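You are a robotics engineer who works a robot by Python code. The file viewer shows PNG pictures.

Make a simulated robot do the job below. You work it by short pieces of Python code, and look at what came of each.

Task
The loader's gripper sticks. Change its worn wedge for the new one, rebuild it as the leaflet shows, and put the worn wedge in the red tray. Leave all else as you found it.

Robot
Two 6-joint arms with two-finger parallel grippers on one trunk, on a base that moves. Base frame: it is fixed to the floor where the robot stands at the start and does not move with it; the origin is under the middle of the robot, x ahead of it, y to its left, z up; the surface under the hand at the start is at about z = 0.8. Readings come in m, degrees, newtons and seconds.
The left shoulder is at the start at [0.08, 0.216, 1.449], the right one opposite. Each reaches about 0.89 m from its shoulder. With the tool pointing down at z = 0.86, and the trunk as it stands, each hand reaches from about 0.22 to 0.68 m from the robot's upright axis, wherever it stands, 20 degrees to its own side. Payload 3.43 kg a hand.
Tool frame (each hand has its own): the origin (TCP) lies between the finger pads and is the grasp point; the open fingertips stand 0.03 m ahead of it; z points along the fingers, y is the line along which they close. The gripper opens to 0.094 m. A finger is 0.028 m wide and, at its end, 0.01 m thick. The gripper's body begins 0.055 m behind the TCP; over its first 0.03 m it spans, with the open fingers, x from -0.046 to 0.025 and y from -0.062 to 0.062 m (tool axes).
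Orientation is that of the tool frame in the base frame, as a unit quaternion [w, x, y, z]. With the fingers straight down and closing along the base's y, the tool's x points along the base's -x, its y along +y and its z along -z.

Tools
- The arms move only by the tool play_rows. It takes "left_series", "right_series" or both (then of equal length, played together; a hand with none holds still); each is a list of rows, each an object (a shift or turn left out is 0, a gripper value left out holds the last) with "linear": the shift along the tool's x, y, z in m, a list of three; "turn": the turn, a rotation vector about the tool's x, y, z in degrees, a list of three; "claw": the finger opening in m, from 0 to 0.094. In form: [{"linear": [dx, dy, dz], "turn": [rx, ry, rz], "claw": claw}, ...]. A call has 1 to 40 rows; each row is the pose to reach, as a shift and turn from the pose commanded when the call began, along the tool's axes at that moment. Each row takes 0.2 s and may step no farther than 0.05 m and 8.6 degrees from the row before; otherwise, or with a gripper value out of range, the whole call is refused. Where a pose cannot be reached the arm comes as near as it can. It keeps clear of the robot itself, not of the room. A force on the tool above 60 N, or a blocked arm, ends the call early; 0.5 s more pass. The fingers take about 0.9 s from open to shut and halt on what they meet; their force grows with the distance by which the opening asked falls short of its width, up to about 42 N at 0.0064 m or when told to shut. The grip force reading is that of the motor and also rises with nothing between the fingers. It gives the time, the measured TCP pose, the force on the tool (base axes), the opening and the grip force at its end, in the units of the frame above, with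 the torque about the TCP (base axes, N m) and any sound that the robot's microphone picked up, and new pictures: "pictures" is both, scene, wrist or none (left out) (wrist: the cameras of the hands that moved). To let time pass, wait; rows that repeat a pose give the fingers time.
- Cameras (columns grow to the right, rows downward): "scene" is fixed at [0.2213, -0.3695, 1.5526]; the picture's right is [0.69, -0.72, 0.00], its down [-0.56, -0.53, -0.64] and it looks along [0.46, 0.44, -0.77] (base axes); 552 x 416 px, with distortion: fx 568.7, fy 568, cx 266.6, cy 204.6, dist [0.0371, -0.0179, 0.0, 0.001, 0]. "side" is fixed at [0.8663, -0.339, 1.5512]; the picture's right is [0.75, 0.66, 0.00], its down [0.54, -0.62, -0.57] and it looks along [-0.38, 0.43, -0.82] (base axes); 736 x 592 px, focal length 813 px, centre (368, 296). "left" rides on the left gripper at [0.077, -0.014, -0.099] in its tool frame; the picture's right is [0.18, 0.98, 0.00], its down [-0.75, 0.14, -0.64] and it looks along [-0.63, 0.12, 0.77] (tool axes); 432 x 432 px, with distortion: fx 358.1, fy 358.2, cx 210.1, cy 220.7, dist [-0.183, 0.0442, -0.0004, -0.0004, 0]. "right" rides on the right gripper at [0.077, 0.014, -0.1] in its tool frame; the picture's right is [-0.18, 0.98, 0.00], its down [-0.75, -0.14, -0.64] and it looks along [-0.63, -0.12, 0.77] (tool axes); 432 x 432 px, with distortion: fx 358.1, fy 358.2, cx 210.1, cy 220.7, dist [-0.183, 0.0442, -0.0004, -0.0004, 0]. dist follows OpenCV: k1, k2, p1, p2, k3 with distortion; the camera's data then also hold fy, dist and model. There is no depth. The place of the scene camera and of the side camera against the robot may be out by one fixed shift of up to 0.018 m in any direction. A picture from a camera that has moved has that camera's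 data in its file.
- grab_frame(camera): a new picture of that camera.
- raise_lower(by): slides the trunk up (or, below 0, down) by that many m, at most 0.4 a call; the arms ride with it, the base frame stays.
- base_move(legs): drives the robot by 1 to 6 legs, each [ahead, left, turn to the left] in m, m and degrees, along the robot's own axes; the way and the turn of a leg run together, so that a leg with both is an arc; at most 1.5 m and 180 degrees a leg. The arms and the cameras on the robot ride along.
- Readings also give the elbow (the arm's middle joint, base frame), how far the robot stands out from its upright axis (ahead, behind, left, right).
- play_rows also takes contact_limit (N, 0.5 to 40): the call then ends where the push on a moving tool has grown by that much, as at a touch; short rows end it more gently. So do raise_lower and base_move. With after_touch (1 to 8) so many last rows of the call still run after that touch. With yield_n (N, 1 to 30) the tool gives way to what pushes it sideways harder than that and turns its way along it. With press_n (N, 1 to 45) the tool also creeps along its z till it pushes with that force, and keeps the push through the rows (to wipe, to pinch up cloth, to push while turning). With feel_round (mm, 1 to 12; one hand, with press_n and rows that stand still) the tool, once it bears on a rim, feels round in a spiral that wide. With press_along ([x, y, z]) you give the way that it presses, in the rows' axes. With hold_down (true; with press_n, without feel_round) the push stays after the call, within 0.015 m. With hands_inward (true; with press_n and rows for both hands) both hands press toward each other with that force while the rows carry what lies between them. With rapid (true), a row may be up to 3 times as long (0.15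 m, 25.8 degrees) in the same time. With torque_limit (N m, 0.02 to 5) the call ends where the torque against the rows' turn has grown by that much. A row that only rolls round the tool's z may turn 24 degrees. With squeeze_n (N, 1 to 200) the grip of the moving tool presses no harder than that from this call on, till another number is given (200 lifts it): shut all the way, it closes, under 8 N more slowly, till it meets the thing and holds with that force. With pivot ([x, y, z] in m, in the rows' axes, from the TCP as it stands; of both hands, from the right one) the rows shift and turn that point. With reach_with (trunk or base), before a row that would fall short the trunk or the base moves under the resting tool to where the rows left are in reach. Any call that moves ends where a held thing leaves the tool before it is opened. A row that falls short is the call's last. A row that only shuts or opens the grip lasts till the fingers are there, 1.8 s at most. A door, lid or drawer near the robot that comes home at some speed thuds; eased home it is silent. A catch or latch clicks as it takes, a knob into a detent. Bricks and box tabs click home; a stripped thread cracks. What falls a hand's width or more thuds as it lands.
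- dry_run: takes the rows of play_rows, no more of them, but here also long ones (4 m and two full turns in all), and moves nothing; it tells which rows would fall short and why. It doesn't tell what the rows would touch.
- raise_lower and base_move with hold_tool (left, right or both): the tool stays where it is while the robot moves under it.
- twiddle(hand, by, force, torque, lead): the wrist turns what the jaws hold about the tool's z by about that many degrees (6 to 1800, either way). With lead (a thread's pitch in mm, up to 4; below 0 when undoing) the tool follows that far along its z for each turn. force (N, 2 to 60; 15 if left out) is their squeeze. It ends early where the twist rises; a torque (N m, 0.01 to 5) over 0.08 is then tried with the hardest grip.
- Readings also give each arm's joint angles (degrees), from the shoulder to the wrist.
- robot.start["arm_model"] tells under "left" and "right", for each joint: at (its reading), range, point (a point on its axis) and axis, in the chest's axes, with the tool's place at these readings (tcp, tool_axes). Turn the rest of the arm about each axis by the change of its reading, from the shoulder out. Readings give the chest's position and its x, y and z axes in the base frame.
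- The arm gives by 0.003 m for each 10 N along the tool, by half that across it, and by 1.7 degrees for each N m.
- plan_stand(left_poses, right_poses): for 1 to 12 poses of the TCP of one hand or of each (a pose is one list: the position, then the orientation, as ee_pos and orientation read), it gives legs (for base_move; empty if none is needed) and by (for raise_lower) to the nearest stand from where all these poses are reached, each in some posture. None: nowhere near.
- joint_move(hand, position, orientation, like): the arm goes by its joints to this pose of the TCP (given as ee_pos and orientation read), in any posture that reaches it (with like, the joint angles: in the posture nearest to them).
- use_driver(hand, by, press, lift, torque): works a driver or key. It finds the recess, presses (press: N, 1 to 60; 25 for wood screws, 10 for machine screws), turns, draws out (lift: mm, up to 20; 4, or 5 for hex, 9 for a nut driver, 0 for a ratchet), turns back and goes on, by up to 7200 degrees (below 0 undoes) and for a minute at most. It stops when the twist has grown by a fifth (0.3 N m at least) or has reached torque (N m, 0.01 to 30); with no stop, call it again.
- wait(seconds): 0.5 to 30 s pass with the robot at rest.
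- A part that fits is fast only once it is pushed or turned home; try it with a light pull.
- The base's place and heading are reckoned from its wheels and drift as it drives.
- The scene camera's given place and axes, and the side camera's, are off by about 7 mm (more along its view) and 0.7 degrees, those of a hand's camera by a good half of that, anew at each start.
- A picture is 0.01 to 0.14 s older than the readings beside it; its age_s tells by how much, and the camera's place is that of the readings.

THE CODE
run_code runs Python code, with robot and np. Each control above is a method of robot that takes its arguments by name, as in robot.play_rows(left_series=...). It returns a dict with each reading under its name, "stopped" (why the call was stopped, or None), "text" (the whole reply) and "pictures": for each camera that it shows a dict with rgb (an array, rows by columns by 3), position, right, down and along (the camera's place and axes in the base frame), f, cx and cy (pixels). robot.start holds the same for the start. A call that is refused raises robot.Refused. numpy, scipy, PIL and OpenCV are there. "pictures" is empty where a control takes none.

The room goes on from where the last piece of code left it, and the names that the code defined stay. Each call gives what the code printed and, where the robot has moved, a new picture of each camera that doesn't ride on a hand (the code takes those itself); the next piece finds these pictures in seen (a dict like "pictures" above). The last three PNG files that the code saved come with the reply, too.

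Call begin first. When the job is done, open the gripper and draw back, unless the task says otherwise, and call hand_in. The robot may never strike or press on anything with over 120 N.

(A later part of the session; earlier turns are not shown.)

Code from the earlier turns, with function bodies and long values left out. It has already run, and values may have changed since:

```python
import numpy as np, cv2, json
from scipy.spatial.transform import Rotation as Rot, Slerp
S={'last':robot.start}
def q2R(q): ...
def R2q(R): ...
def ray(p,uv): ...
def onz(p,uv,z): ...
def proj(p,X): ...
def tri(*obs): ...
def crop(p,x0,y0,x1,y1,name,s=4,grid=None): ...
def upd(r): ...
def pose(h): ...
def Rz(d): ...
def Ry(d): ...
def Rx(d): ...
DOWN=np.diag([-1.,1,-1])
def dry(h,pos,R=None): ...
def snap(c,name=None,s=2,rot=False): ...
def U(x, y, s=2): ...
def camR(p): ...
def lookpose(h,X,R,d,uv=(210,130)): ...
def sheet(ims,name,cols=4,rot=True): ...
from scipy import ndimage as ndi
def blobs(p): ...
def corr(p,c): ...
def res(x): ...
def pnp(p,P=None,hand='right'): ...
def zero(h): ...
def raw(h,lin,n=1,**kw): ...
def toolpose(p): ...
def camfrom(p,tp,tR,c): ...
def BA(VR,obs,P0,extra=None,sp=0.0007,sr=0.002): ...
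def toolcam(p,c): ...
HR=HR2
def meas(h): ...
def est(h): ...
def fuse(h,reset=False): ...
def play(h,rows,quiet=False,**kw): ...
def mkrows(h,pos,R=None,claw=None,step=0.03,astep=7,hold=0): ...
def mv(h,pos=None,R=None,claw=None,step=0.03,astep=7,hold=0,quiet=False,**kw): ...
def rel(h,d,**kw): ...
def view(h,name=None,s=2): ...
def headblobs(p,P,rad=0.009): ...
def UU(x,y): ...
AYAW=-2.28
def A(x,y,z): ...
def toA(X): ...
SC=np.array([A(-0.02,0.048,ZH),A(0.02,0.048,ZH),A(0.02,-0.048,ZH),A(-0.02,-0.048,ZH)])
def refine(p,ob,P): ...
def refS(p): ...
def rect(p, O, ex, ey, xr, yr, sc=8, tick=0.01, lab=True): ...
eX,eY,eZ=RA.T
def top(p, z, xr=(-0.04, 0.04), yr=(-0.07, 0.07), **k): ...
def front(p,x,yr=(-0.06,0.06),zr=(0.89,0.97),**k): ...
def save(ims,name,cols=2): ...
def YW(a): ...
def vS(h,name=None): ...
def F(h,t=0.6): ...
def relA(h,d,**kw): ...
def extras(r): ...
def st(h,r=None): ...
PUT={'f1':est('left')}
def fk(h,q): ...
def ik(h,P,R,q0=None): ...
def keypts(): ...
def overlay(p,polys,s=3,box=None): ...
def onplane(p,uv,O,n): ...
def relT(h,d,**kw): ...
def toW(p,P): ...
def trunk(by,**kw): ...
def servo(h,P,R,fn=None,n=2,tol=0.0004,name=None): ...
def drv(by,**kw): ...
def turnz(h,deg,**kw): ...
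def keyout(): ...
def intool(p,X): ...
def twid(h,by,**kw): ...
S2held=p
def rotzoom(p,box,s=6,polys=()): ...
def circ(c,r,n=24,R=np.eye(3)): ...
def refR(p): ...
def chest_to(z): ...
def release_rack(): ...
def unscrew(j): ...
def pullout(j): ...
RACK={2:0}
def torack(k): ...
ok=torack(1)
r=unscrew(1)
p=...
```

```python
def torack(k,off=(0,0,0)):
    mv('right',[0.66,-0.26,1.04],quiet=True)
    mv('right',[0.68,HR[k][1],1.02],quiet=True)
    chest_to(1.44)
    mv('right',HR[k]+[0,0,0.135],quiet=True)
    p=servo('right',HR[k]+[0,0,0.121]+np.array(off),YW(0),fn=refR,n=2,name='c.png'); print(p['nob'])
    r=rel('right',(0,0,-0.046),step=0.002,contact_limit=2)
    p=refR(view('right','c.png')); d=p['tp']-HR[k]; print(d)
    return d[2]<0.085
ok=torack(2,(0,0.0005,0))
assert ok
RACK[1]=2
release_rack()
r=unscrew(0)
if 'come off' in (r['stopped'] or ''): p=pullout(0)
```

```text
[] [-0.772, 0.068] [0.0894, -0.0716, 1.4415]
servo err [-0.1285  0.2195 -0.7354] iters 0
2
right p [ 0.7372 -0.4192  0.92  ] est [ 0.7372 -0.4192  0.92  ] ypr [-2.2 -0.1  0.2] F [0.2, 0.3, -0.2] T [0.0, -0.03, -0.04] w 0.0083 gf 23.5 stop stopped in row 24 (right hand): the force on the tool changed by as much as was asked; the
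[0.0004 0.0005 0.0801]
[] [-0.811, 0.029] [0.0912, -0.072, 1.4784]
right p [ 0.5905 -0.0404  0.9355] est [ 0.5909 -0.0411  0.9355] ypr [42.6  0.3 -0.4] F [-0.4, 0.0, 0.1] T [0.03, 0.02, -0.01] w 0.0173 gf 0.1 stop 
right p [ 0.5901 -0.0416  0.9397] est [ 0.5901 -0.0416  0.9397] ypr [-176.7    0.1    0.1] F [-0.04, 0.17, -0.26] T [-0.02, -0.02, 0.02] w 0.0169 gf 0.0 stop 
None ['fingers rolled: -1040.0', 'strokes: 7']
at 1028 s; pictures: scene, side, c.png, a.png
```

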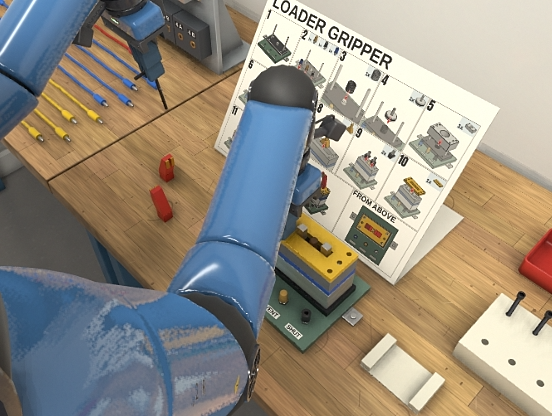

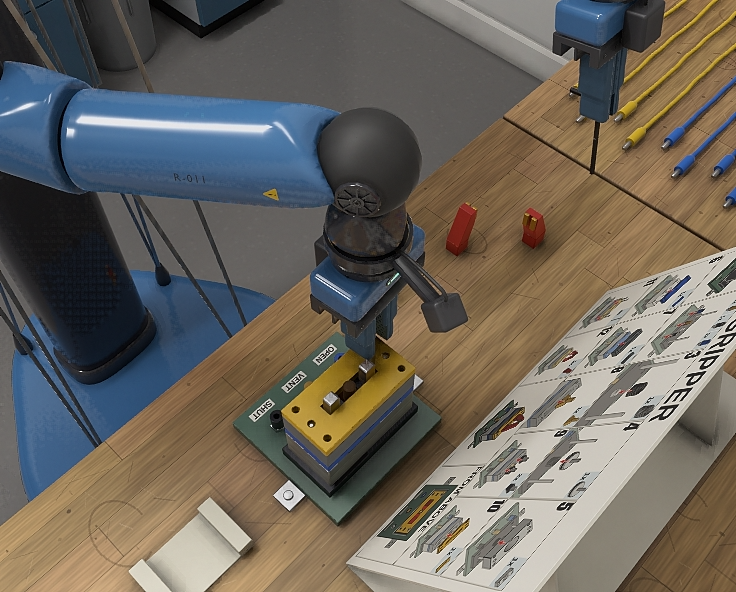

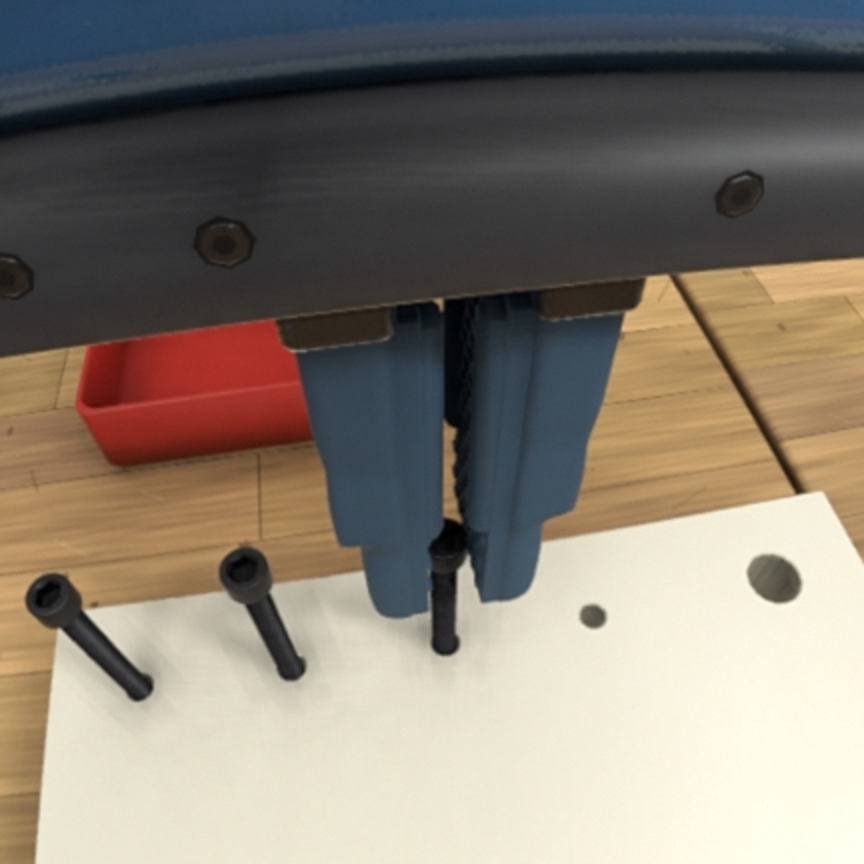

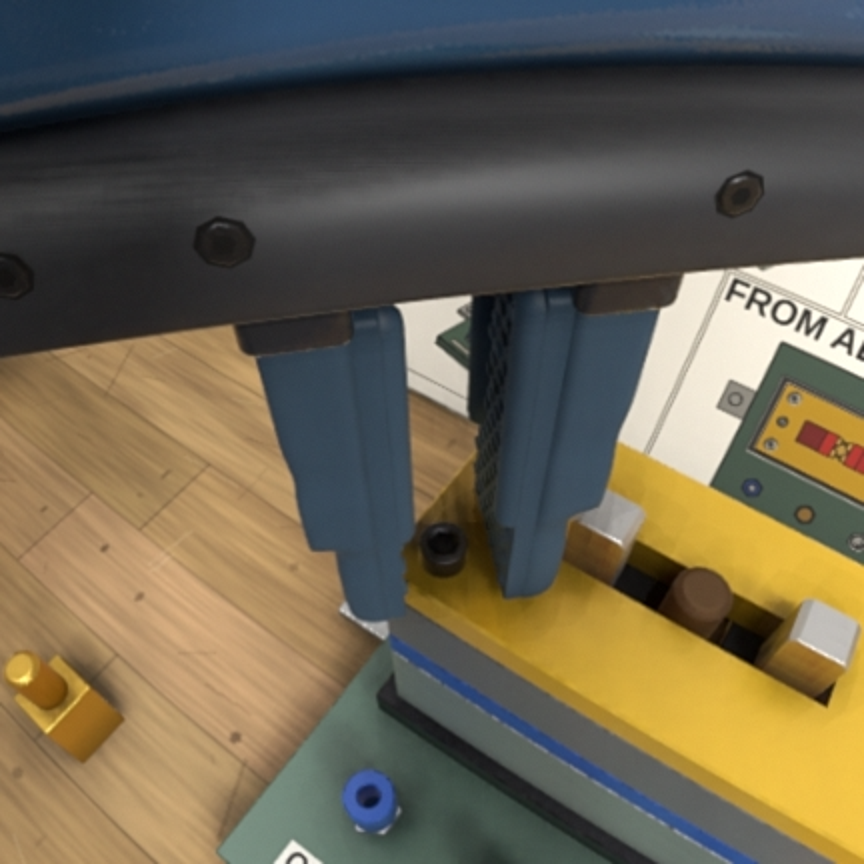

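```python
mv('right',A(-0.02,0.048,0.9385),YW(115),quiet=True)
mv('right',A(-0.02,0.048,0.938),YW(45))
p=view('right','a.png')
r=twid('right',-900,force=12,lead=-1.0)
if 'come off' in (r['stopped'] or ''): p=pullout(0)
```

```text
right p [ 0.5901 -0.0415  0.9365] est [ 0.5907 -0.0413  0.9375] ypr [42.8 -0.1  0.1] F [0.0, -1.0, -1.0] T [0.01, 0.02, 0.01] w 0.0169 gf 0.1 stop 
right p [ 0.5919 -0.0422  0.9419] est [ 0.5919 -0.0422  0.9419] ypr [-177.4   -0.1    0.1] F [-0.4, -0.1, 0.0] T [0.02, 0.01, -0.02] w 0.0092 gf 14.5 stop it has come off its thread and is still held
it has come off its thread and is still held ['fingers rolled: -140.0', 'strokes: 2', 'stopped: it has come off its thread and is still held']
right p [ 0.5915 -0.0408  1.0409] est [ 0.591  -0.0412  1.0402] ypr [-1.7 -0.1 -0.1] F [0.4, -0.2, -0.4] T [0.01, -0.03, -0.02] w 0.0089 gf 27.0 stop
at 1054 s; pictures: scene, side, a.png, b.png
```

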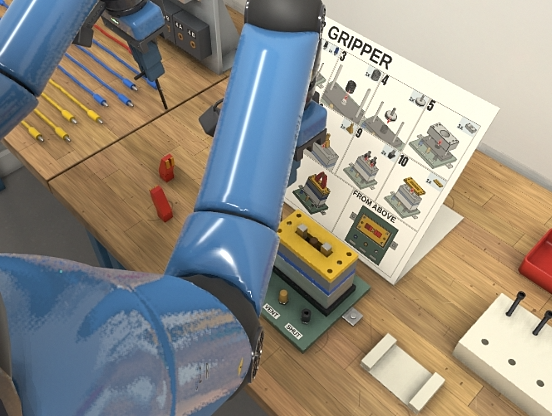

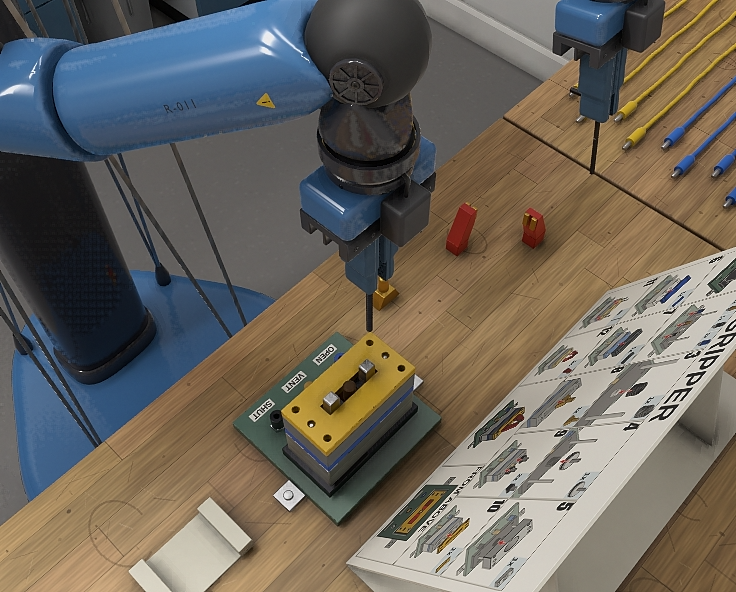

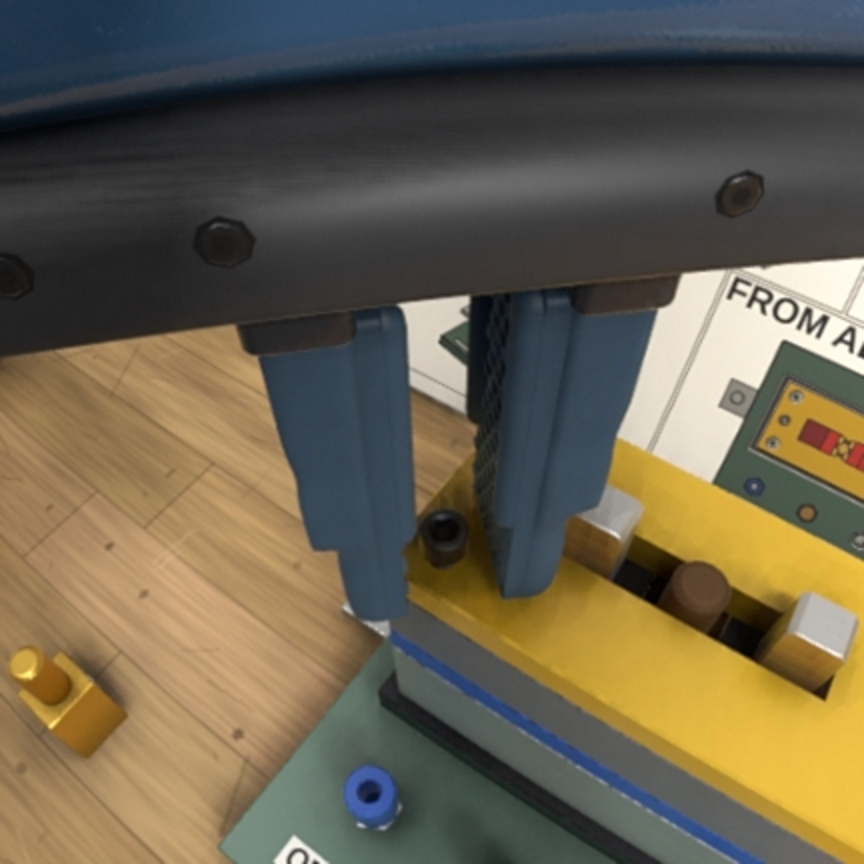

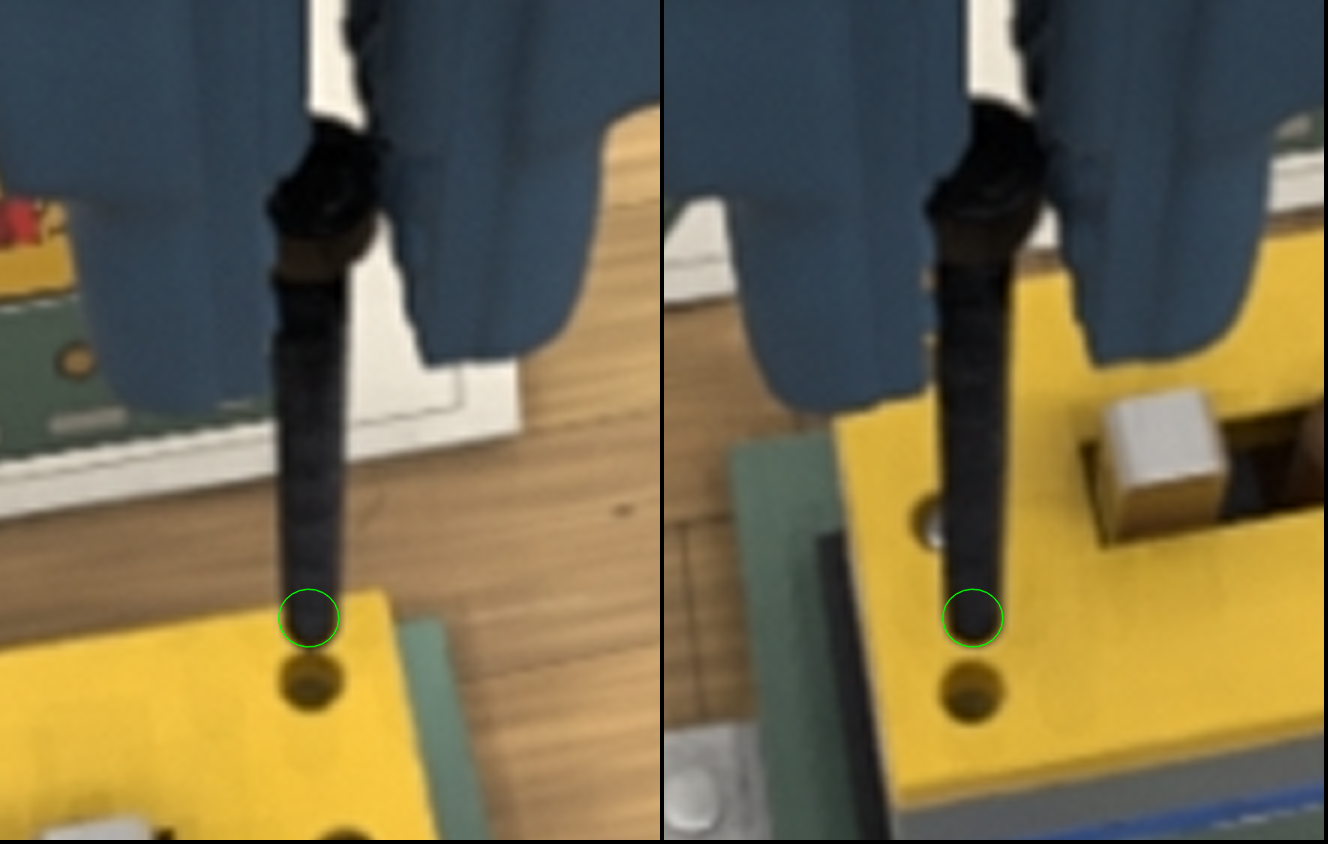

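```python
ok=torack(3,(0,0,0))
assert ok
RACK[0]=3
release_rack()
mv('right',[0.62,-0.30,0.99],quiet=True)
chest_to(1.45)
mv('right',A(-0.04,0,0.98),Ry(-25)@YW(0),claw=0.085)
C1=view('right')
mv('right',A(0,-0.03,0.97),YW(90))
C2=view('right')
save([front(C1,-0.029,zr=(0.84,0.925),yr=(-0.07,0.07),sc=7,tick=0.005), rect(C2,A(0,-0.058,0),eX,eZ,(-0.05,0.05),(0.84,0.925),sc=7,tick=0.005),top(C1,0.9037,sc=7),top(C2,0.9037,sc=7)],'a.png')
```

```text
[] [-0.772, 0.068] [0.0888, -0.0729, 1.4417]
servo err [-0.3031 -0.3622 -0.3746] iters 1
1
right p [ 0.7371 -0.4587  0.9176] est [ 0.7371 -0.4587  0.9176] ypr [-2.4 -0.1  0. ] F [-0.2, -0.3, 0.8] T [0.01, 0.05, -0.02] w 0.0085 gf 29.1 stop stopped in row 24 (right hand): the force on the tool changed by as much as was asked; the
[0.0004 0.0002 0.0777]
[] [-0.782, 0.058] [0.0901, -0.0729, 1.4487]
right p [ 0.5679 -0.0887  0.9802] est [ 0.5687 -0.0885  0.98  ] ypr [ -2.1 -24.6   1.2] F [-0.3, 0.8, -0.1] T [-0.03, 0.0, 0.04] w 0.0848 gf 0.1 stop 
right p [ 0.6058 -0.1218  0.968 ] est [ 0.6074 -0.1203  0.9696] ypr [88.1 -0.2  0.2] F [0.1, 0.0, 0.9] T [-0.03, 0.0, 0.01] w 0.0848 gf 0.1 stop
at 1079 s; pictures: scene, side, c.png, a.png
```

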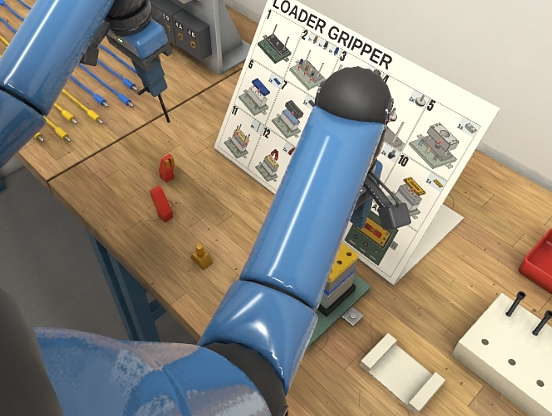

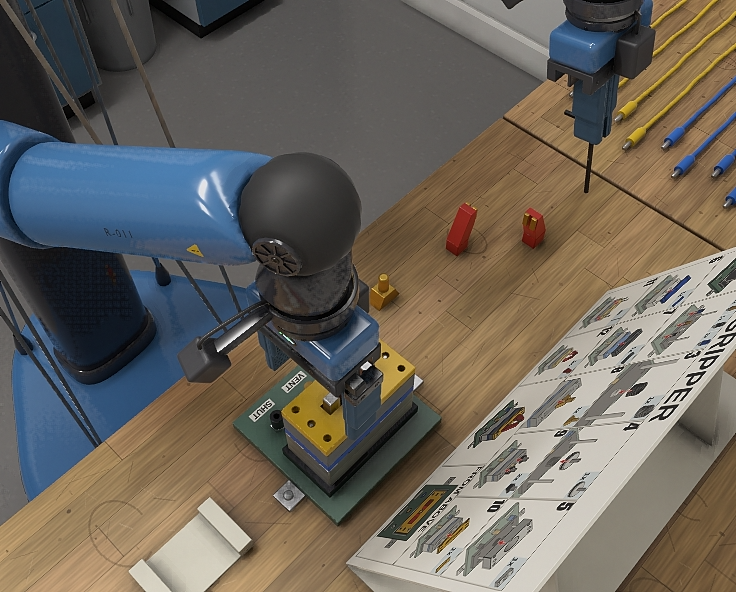

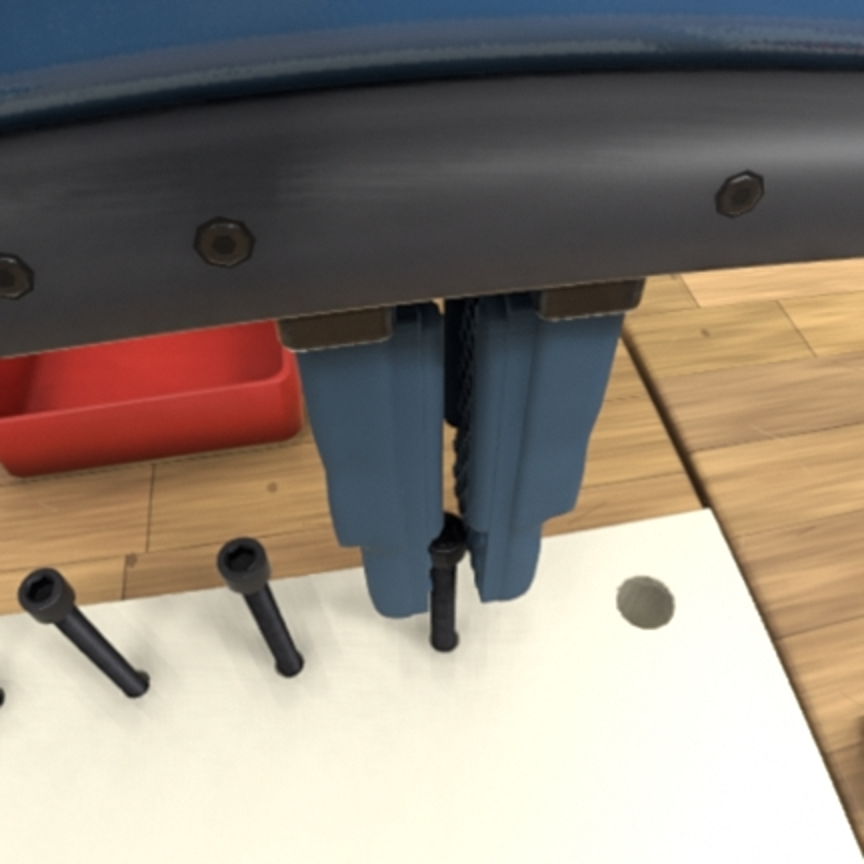

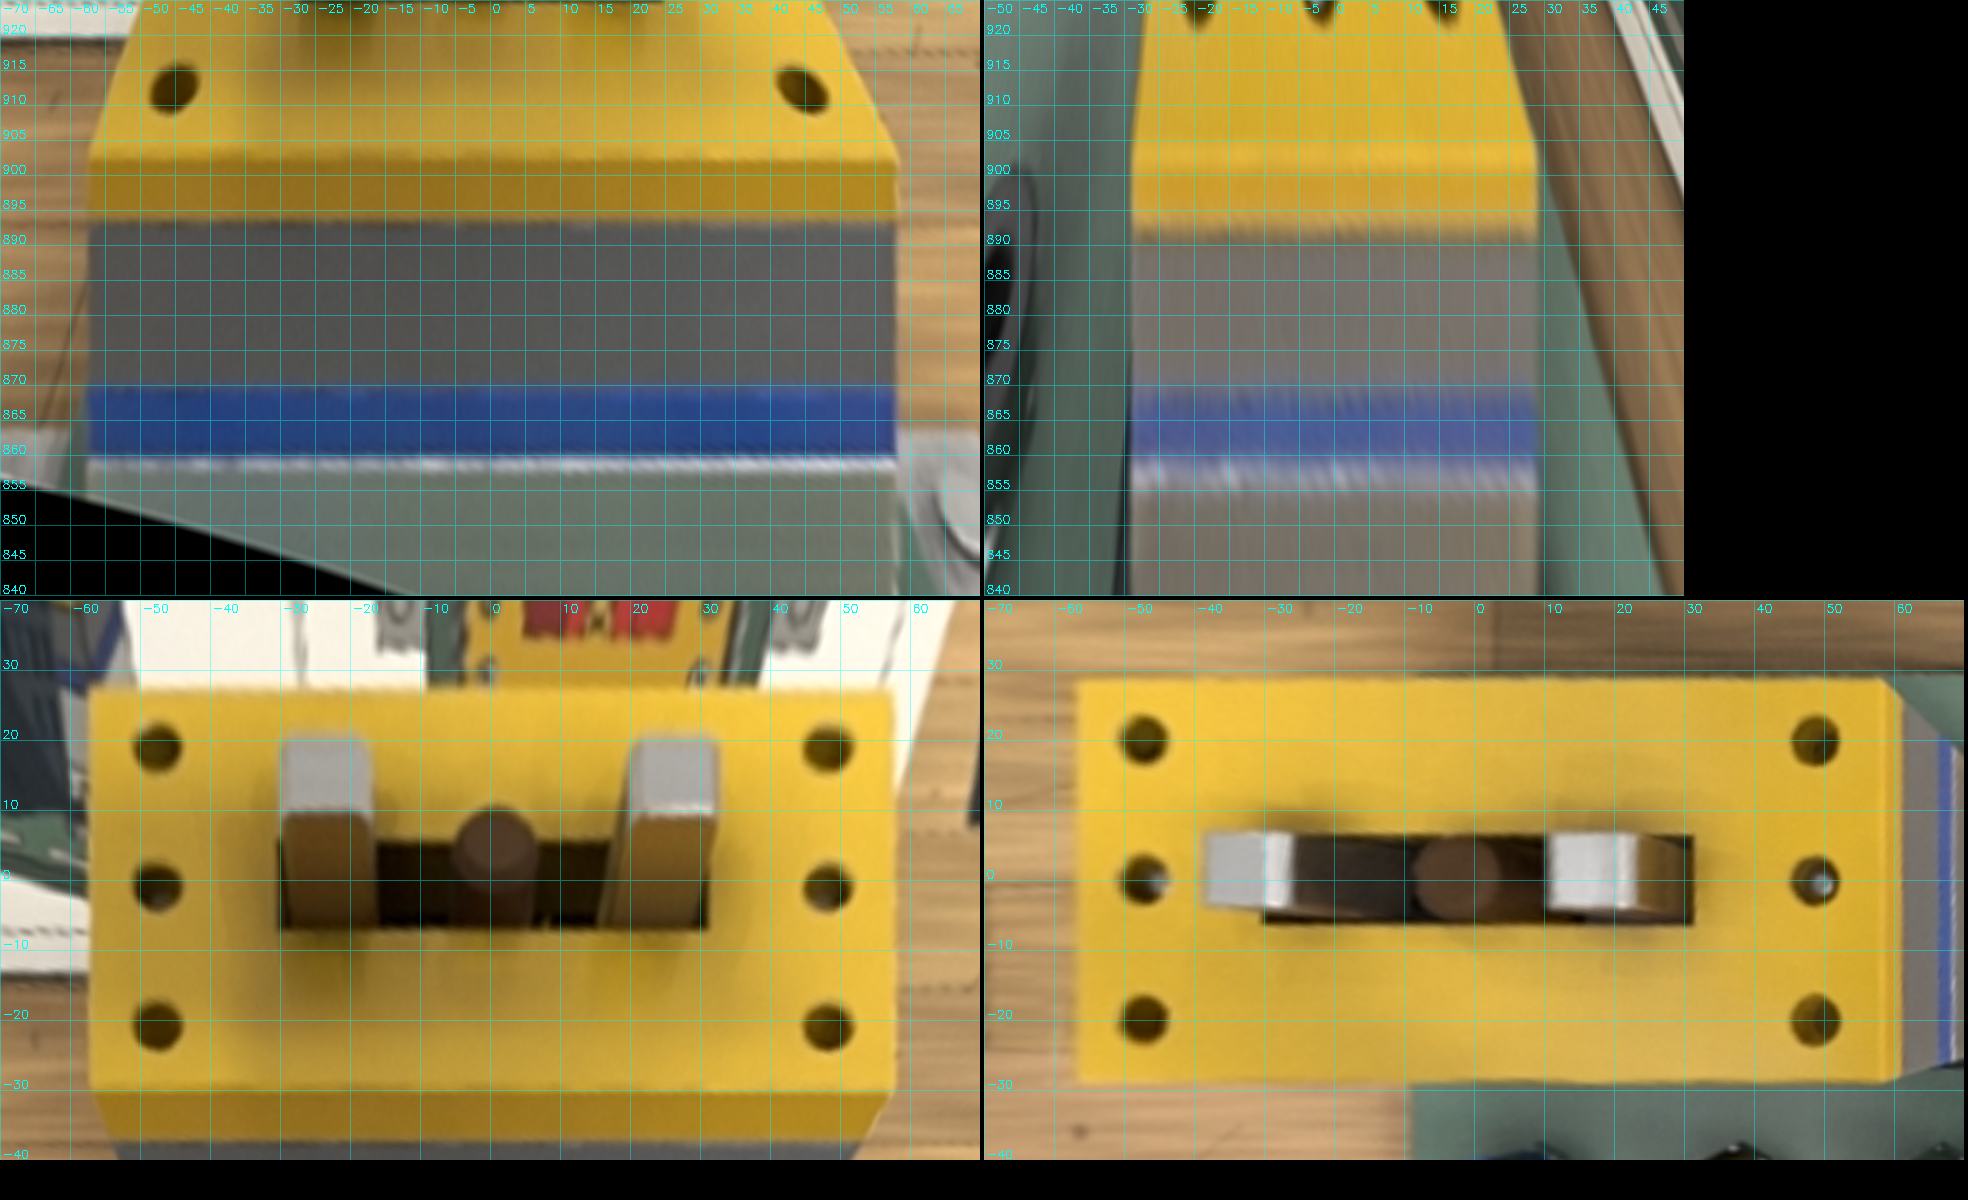

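```python
CH=np.array([A(x,y,0.9037) for x in(-0.02,0,0.02) for y in(-0.048,0.048)])
def holeobs(p,P,chan=lambda a:a[...,0],r0=0.0035):
    out=[]; g=chan(p['rgb'].astype(float))
    for j,X in enumerate(P):
        u=proj(p,X)[0]
        if not(16<u[0]<416 and 16<u[1]<416): continue
        m=np.zeros(g.shape,np.uint8); cv2.fillPoly(m,[(proj(p,circ(X,r0+0.002))*16).round().astype(np.int32)],1,shift=4); m=m>0
        ring=ndi.binary_dilation(m,iterations=2)&~m
        b=np.median(g[ring])
        if b<100 or np.percentile(g[ring],3)<0.72*b: continue
        dark=ndi.binary_fill_holes((g<0.68*b)&m)
        if dark.sum()<0.2*m.sum(): continue
        pts=cv2.convexHull(np.argwhere(dark)[:,::-1].astype(np.float32)); M=cv2.moments(pts)
        out.append((j,M['m10']/M['m00'],M['m01']/M['m00']))
    return out
def refC(p):
    ob=holeobs(p,CH); p['nob']=len(ob)
    return refine(p,ob,CH) if ob else p
p=servo('right',A(0,0,0.96),YW(90),fn=refC,n=1); print(p['nob'],p['dx'])
mv('right',claw=0.075,quiet=True)
r=rel('right',(0,0,0.9265-0.96),step=0.004,contact_limit=3)
p=refC(view('right','a.png')); print(toA(p['tp']),p['nob'],Rot.from_matrix(p['tR']@YW(90).T).as_rotvec(degrees=True))
```

```text
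servo err [ 0.3551  0.5461 -0.6413] iters 1
5 [-0.      0.0001 -0.0013 -0.0006 -0.0002  0.0013]
right p [ 0.6073 -0.0895  0.9266] est [ 0.6092 -0.0897  0.9269] ypr [87.7  0.2 -0.2] F [1.1, 0.1, -0.5] T [-0.06, 0.02, 0.02] w 0.0749 gf 0.0 stop 
[-0.0006  0.0004  0.9267] 6 [-0.1934 -0.1821  0.0767]
at 1085 s; pictures: scene, side, a.png
```

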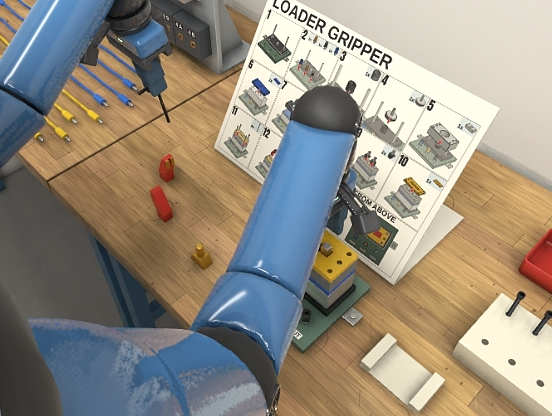

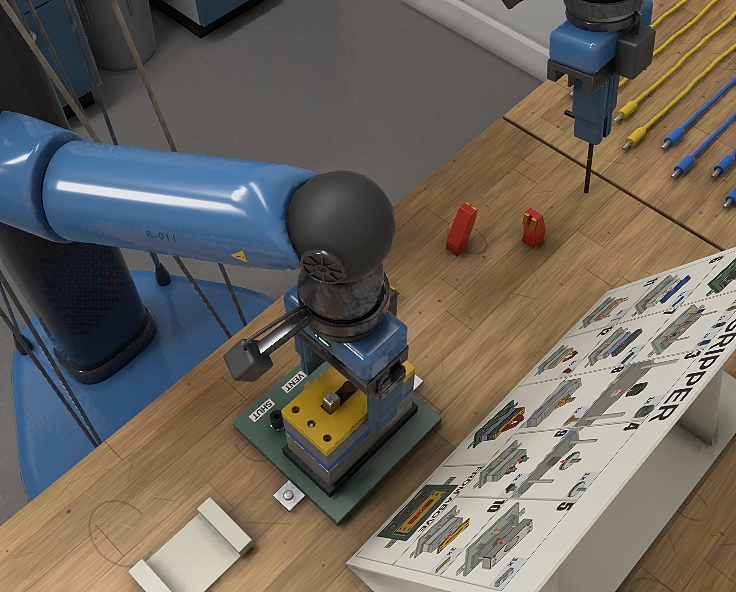

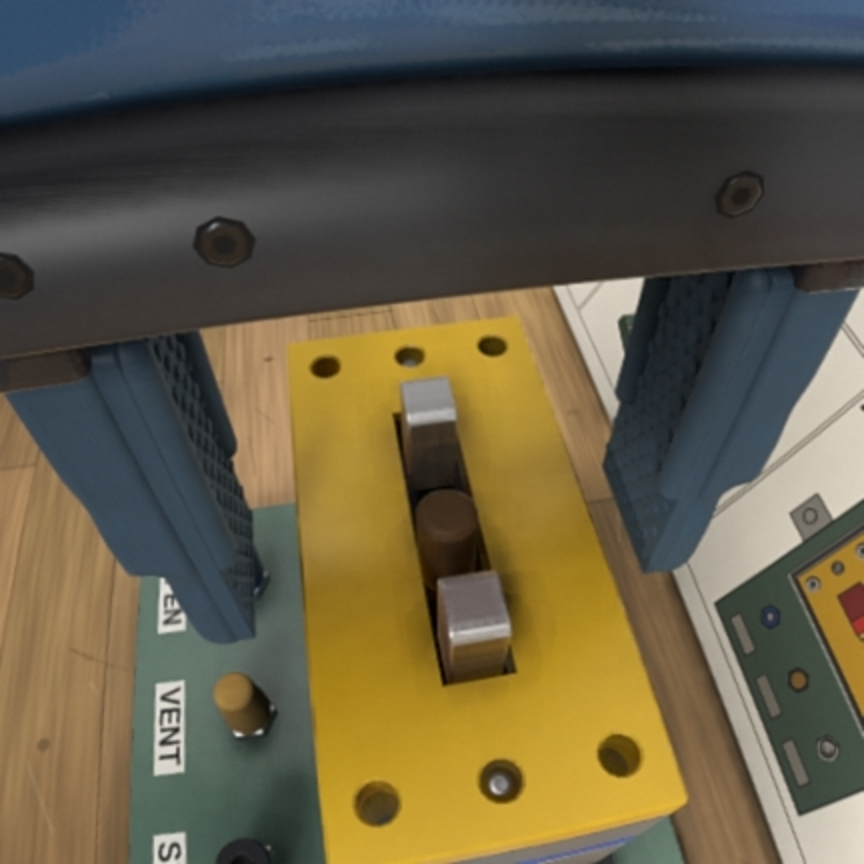

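```python
relA('right',(0.0004,-0.0002,0),quiet=True)
mv('right',claw=0.0,hold=1,squeeze_n=25)
print(F('right'))
GC=refC(view('right')); print(toA(GC['tp']),GC['nob']); GCe=est('right')
r=rel('right',(0,0,0.008),step=0.001,contact_limit=8)
print(F('right'))
p=view('right','a.png')
```

```text
right p [ 0.6082 -0.0904  0.9273] est [ 0.6092 -0.0899  0.9268] ypr [87.7  0.2 -0.2] F [0.08, 0.04, 0.43] T [-0.02, 0.06, 0.02] w 0.0576 gf 23.6 stop 
[1.35 1.05 0.88]
[0.0003 0.0006 0.9263] 6
right p [ 0.6089 -0.0896  0.9341] est [ 0.6091 -0.0899  0.9348] ypr [87.7  0.2 -0.1] F [-1.0, -0.1, -1.6] T [0.02, 0.0, 0.05] w 0.0576 gf 23.4 stop 
[-0.47  0.28 -1.59]
at 1091 s; pictures: scene, side, a.png
```

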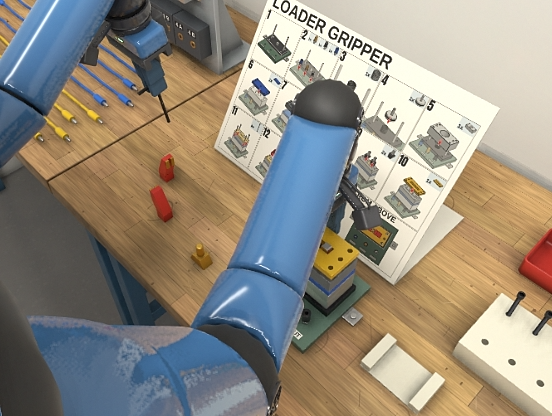

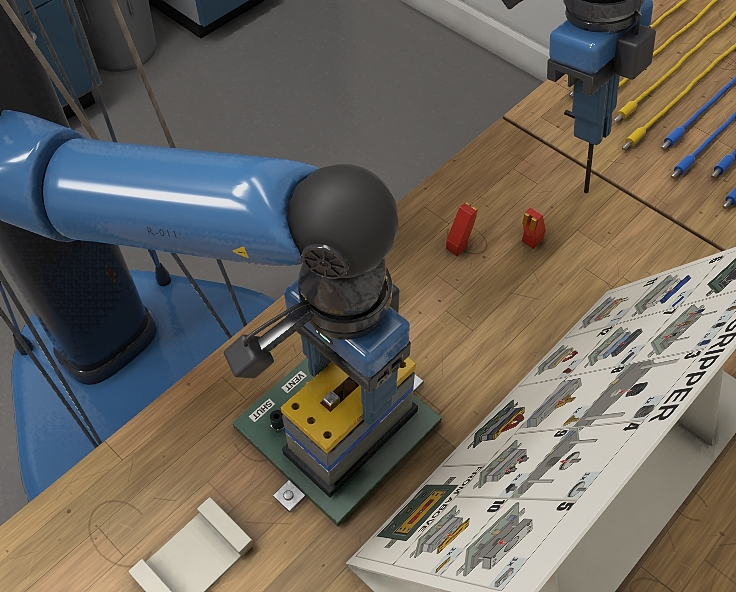

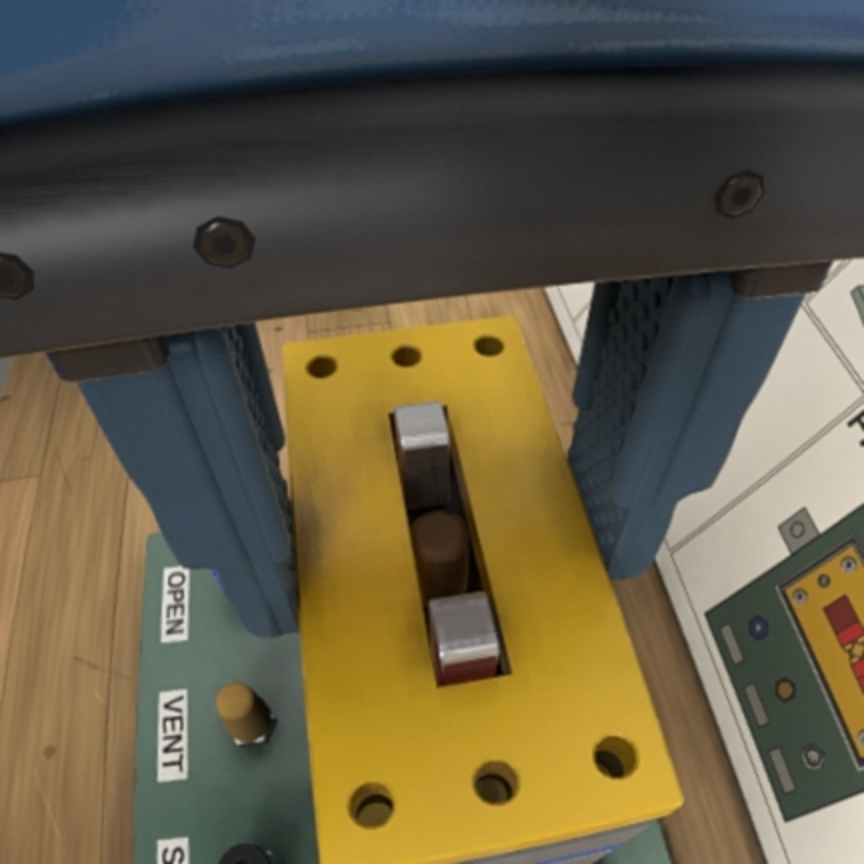

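```python
r=rel('right',(0,0,0.03),step=0.003,contact_limit=4); assert not r['stopped']
Cheld=view('right')
PC=np.array([0.555,-0.43,0])
mv('right',[0.57,-0.25,0.96],step=0.02)
mv('right',PC+[0,0,0.92],step=0.02)
mv('right',PC+[0,0,0.85],step=0.02)
r=mv('right',PC+[0,0,0.828],step=0.002,contact_limit=2.5)
print(F('right'))
Cput=view('right')
assert r['stopped']
mv('right',claw=0.078,hold=1)
PUT['cover']=est('right')
mv('right',PC+[0,0,0.90],step=0.02)
view('right','a.png')
mv('right',[0.58,-0.25,0.98],claw=0.05)
mv('right',A(0,-0.02,0.98),YW(90))
O1=view('right','b.png')
mv('right',A(0.0,0.0,0.97),YW(0),claw=0.09)
O2=view('right','c.png')
```

```text
right p [ 0.6096 -0.0896  0.9632] est [ 0.6092 -0.0899  0.9646] ypr [87.7  0.2 -0.2] F [0.4, 0.1, -1.3] T [-0.02, -0.01, -0.02] w 0.0576 gf 22.9 stop 
right p [ 0.5708 -0.2512  0.9598] est [ 0.5701 -0.2501  0.96  ] ypr [87.7  0.2 -0.2] F [0.4, -1.1, -1.4] T [0.01, 0.01, 0.0] w 0.0576 gf 23.7 stop 
right p [ 0.5557 -0.4315  0.9184] est [ 0.5551 -0.4302  0.9198] ypr [87.7  0.2 -0.2] F [-0.2, 0.5, -2.3] T [0.04, -0.01, 0.02] w 0.0576 gf 23.7 stop 
right p [ 0.5562 -0.4294  0.849 ] est [ 0.5551 -0.4299  0.8499] ypr [87.7  0.2 -0.1] F [0.2, -0.8, -1.7] T [0.01, 0.0, -0.01] w 0.0576 gf 23.3 stop 
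right p [ 0.5552 -0.4296  0.8336] est [ 0.5552 -0.4296  0.8336] ypr [87.7  0.2 -0.2] F [0.4, 0.6, -0.8] T [-0.03, 0.0, -0.02] w 0.0576 gf 23.5 stop stopped in row 11 (right hand): the force on the tool changed by as much as was asked; the
[-0.14 -0.04 -1.8 ]
right p [ 0.5555 -0.4289  0.8312] est [ 0.5554 -0.4293  0.8324] ypr [87.7  0.2 -0.1] F [0.13, 0.01, -0.25] T [-0.01, -0.03, 0.01] w 0.0783 gf 0.1 stop 
right p [ 0.5541 -0.4291  0.8996] est [ 0.5547 -0.4297  0.8999] ypr [87.7  0.3 -0.2] F [-0.7, -0.2, -0.2] T [0.05, 0.02, 0.03] w 0.0783 gf 0.1 stop 
right p [ 0.579  -0.2525  0.9799] est [ 0.5797 -0.2506  0.98  ] ypr [87.7  0.2  0.3] F [-0.2, 0.0, -0.4] T [-0.03, 0.0, -0.02] w 0.0496 gf 0.2 stop 
right p [ 0.6077 -0.1125  0.981 ] est [ 0.6081 -0.1105  0.9802] ypr [87.9  0.1  0.2] F [0.4, -0.3, 0.1] T [-0.03, 0.01, 0.0] w 0.0496 gf 0.0 stop 
right p [ 0.6091 -0.0896  0.9711] est [ 0.609  -0.0899  0.9702] ypr [-2.4 -0.1  0.2] F [-0.1, -0.5, 0.5] T [0.0, 0.01, 0.02] w 0.0896 gf 0.1 stop
at 1114 s; pictures: scene, side, a.png, b.png, c.png
```

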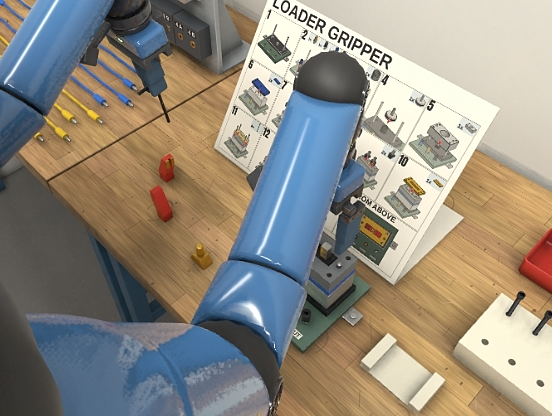

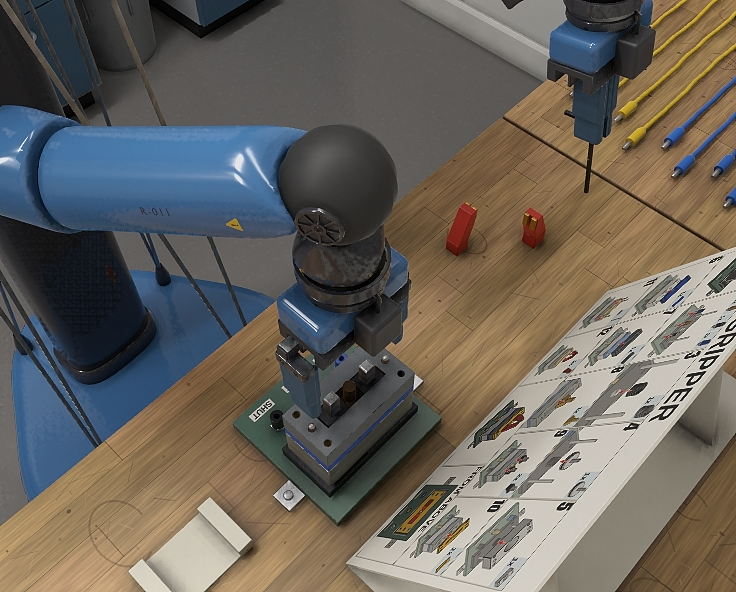

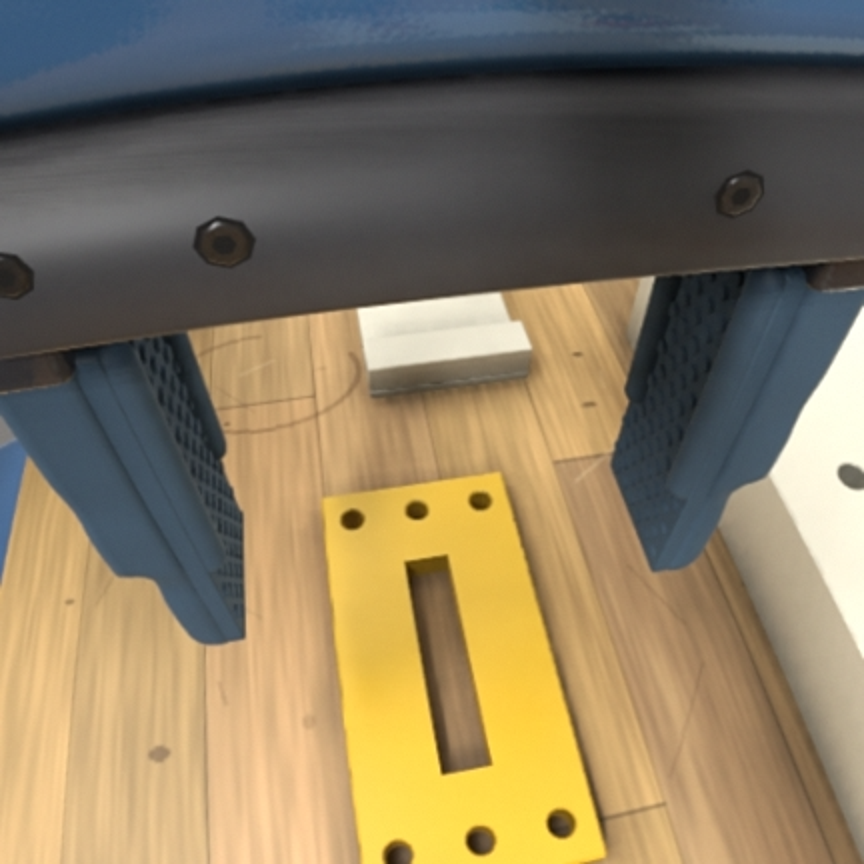

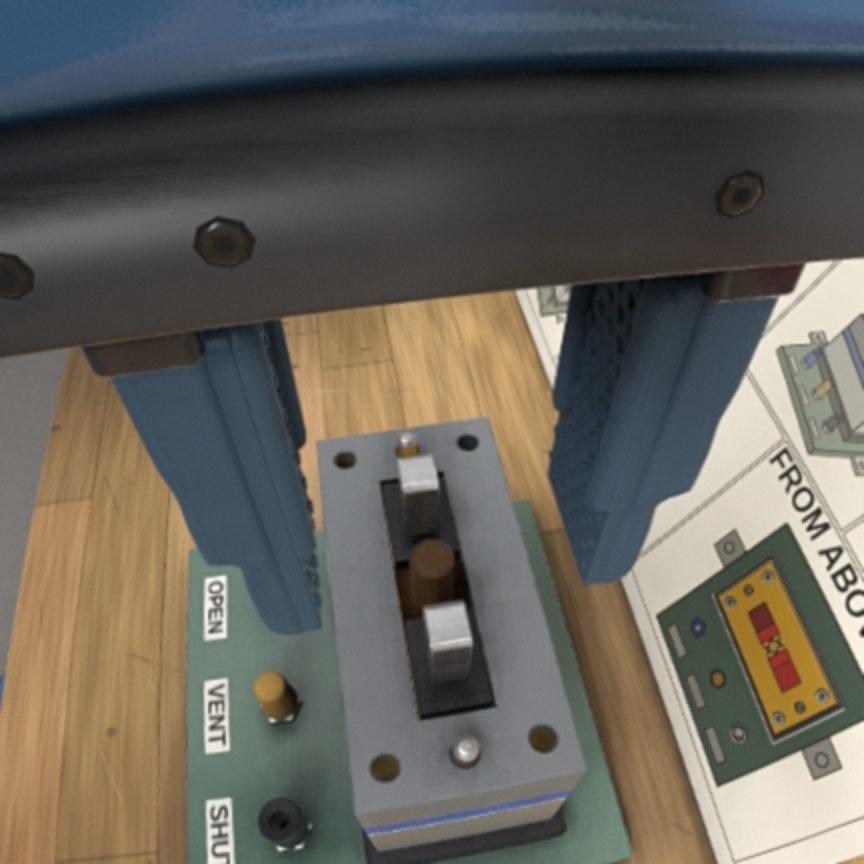

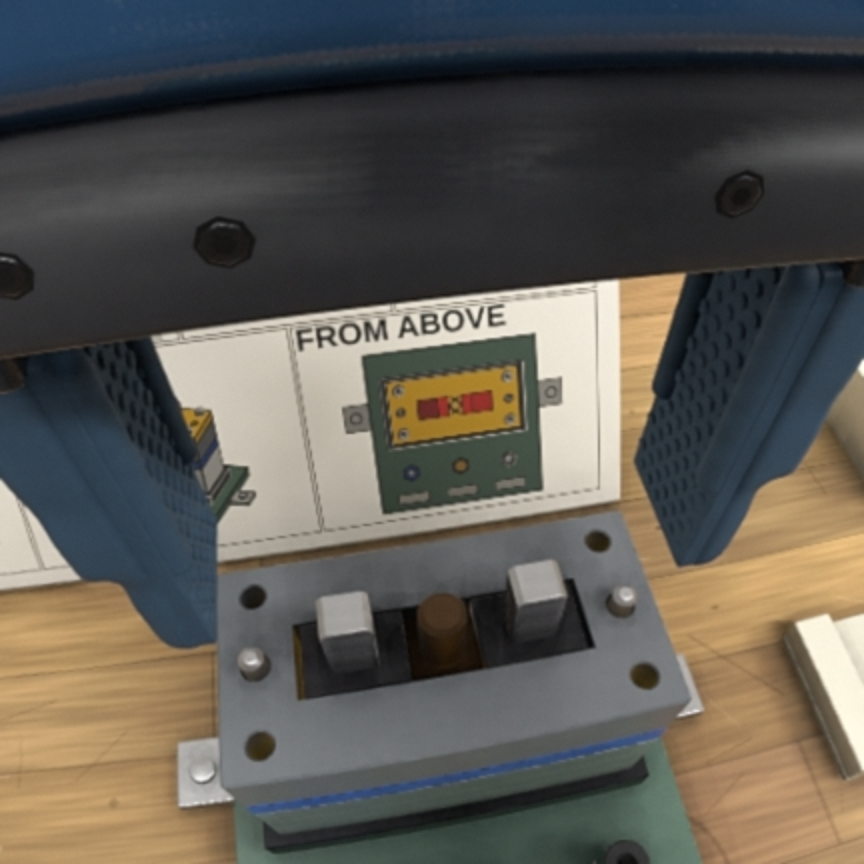

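```python
GH=np.array([A(x,y,0.8940) for x in(-0.02,0.02) for y in(-0.048,0.048)])
def holeobs2(p,P,r0=0.0035):
    out=[]; g=p['rgb'].astype(float)[...,2]
    for j,X in enumerate(P):
        u=proj(p,X)[0]
        if not(16<u[0]<416 and 16<u[1]<416): continue
        m=np.zeros(g.shape,np.uint8); cv2.fillPoly(m,[(proj(p,circ(X,r0+0.002))*16).round().astype(np.int32)],1,shift=4); m=m>0
        ring=ndi.binary_dilation(m,iterations=2)&~m
        b=np.median(g[ring]); rr=np.median(p['rgb'][...,0][ring])
        if b<50 or np.percentile(g[ring],3)<0.72*b or abs(rr-b)>0.3*b: continue
        dark=ndi.binary_fill_holes((g<0.62*b)&m)
        if dark.sum()<0.25*m.sum(): continue
        pts=cv2.convexHull(np.argwhere(dark)[:,::-1].astype(np.float32)); M=cv2.moments(pts)
        out.append((j,M['m10']/M['m00'],M['m01']/M['m00']))
    return out
def refG(p):
    ob=holeobs2(p,GH); p['nob']=len(ob)
    return refine(p,ob,GH) if ob else p
O1,O2=refG(O1),refG(O2); print(O1['nob'],O1['dx'],O2['nob'],O2['dx'])
def gam(im,g=0.6): return (255*(im/255.)**g).astype(np.uint8)
save([gam(top(q,z,sc=7,tick=0.005)) for z in (0.894,0.917) for q in (O1,O2)],'a.png')
```

```text
4 [ 0.0003  0.0012  0.0003  0.0004 -0.0003 -0.0001] 4 [ 0.      0.0003  0.0005  0.0003  0.0001 -0.0009]
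at 1114 s; pictures: a.png
```

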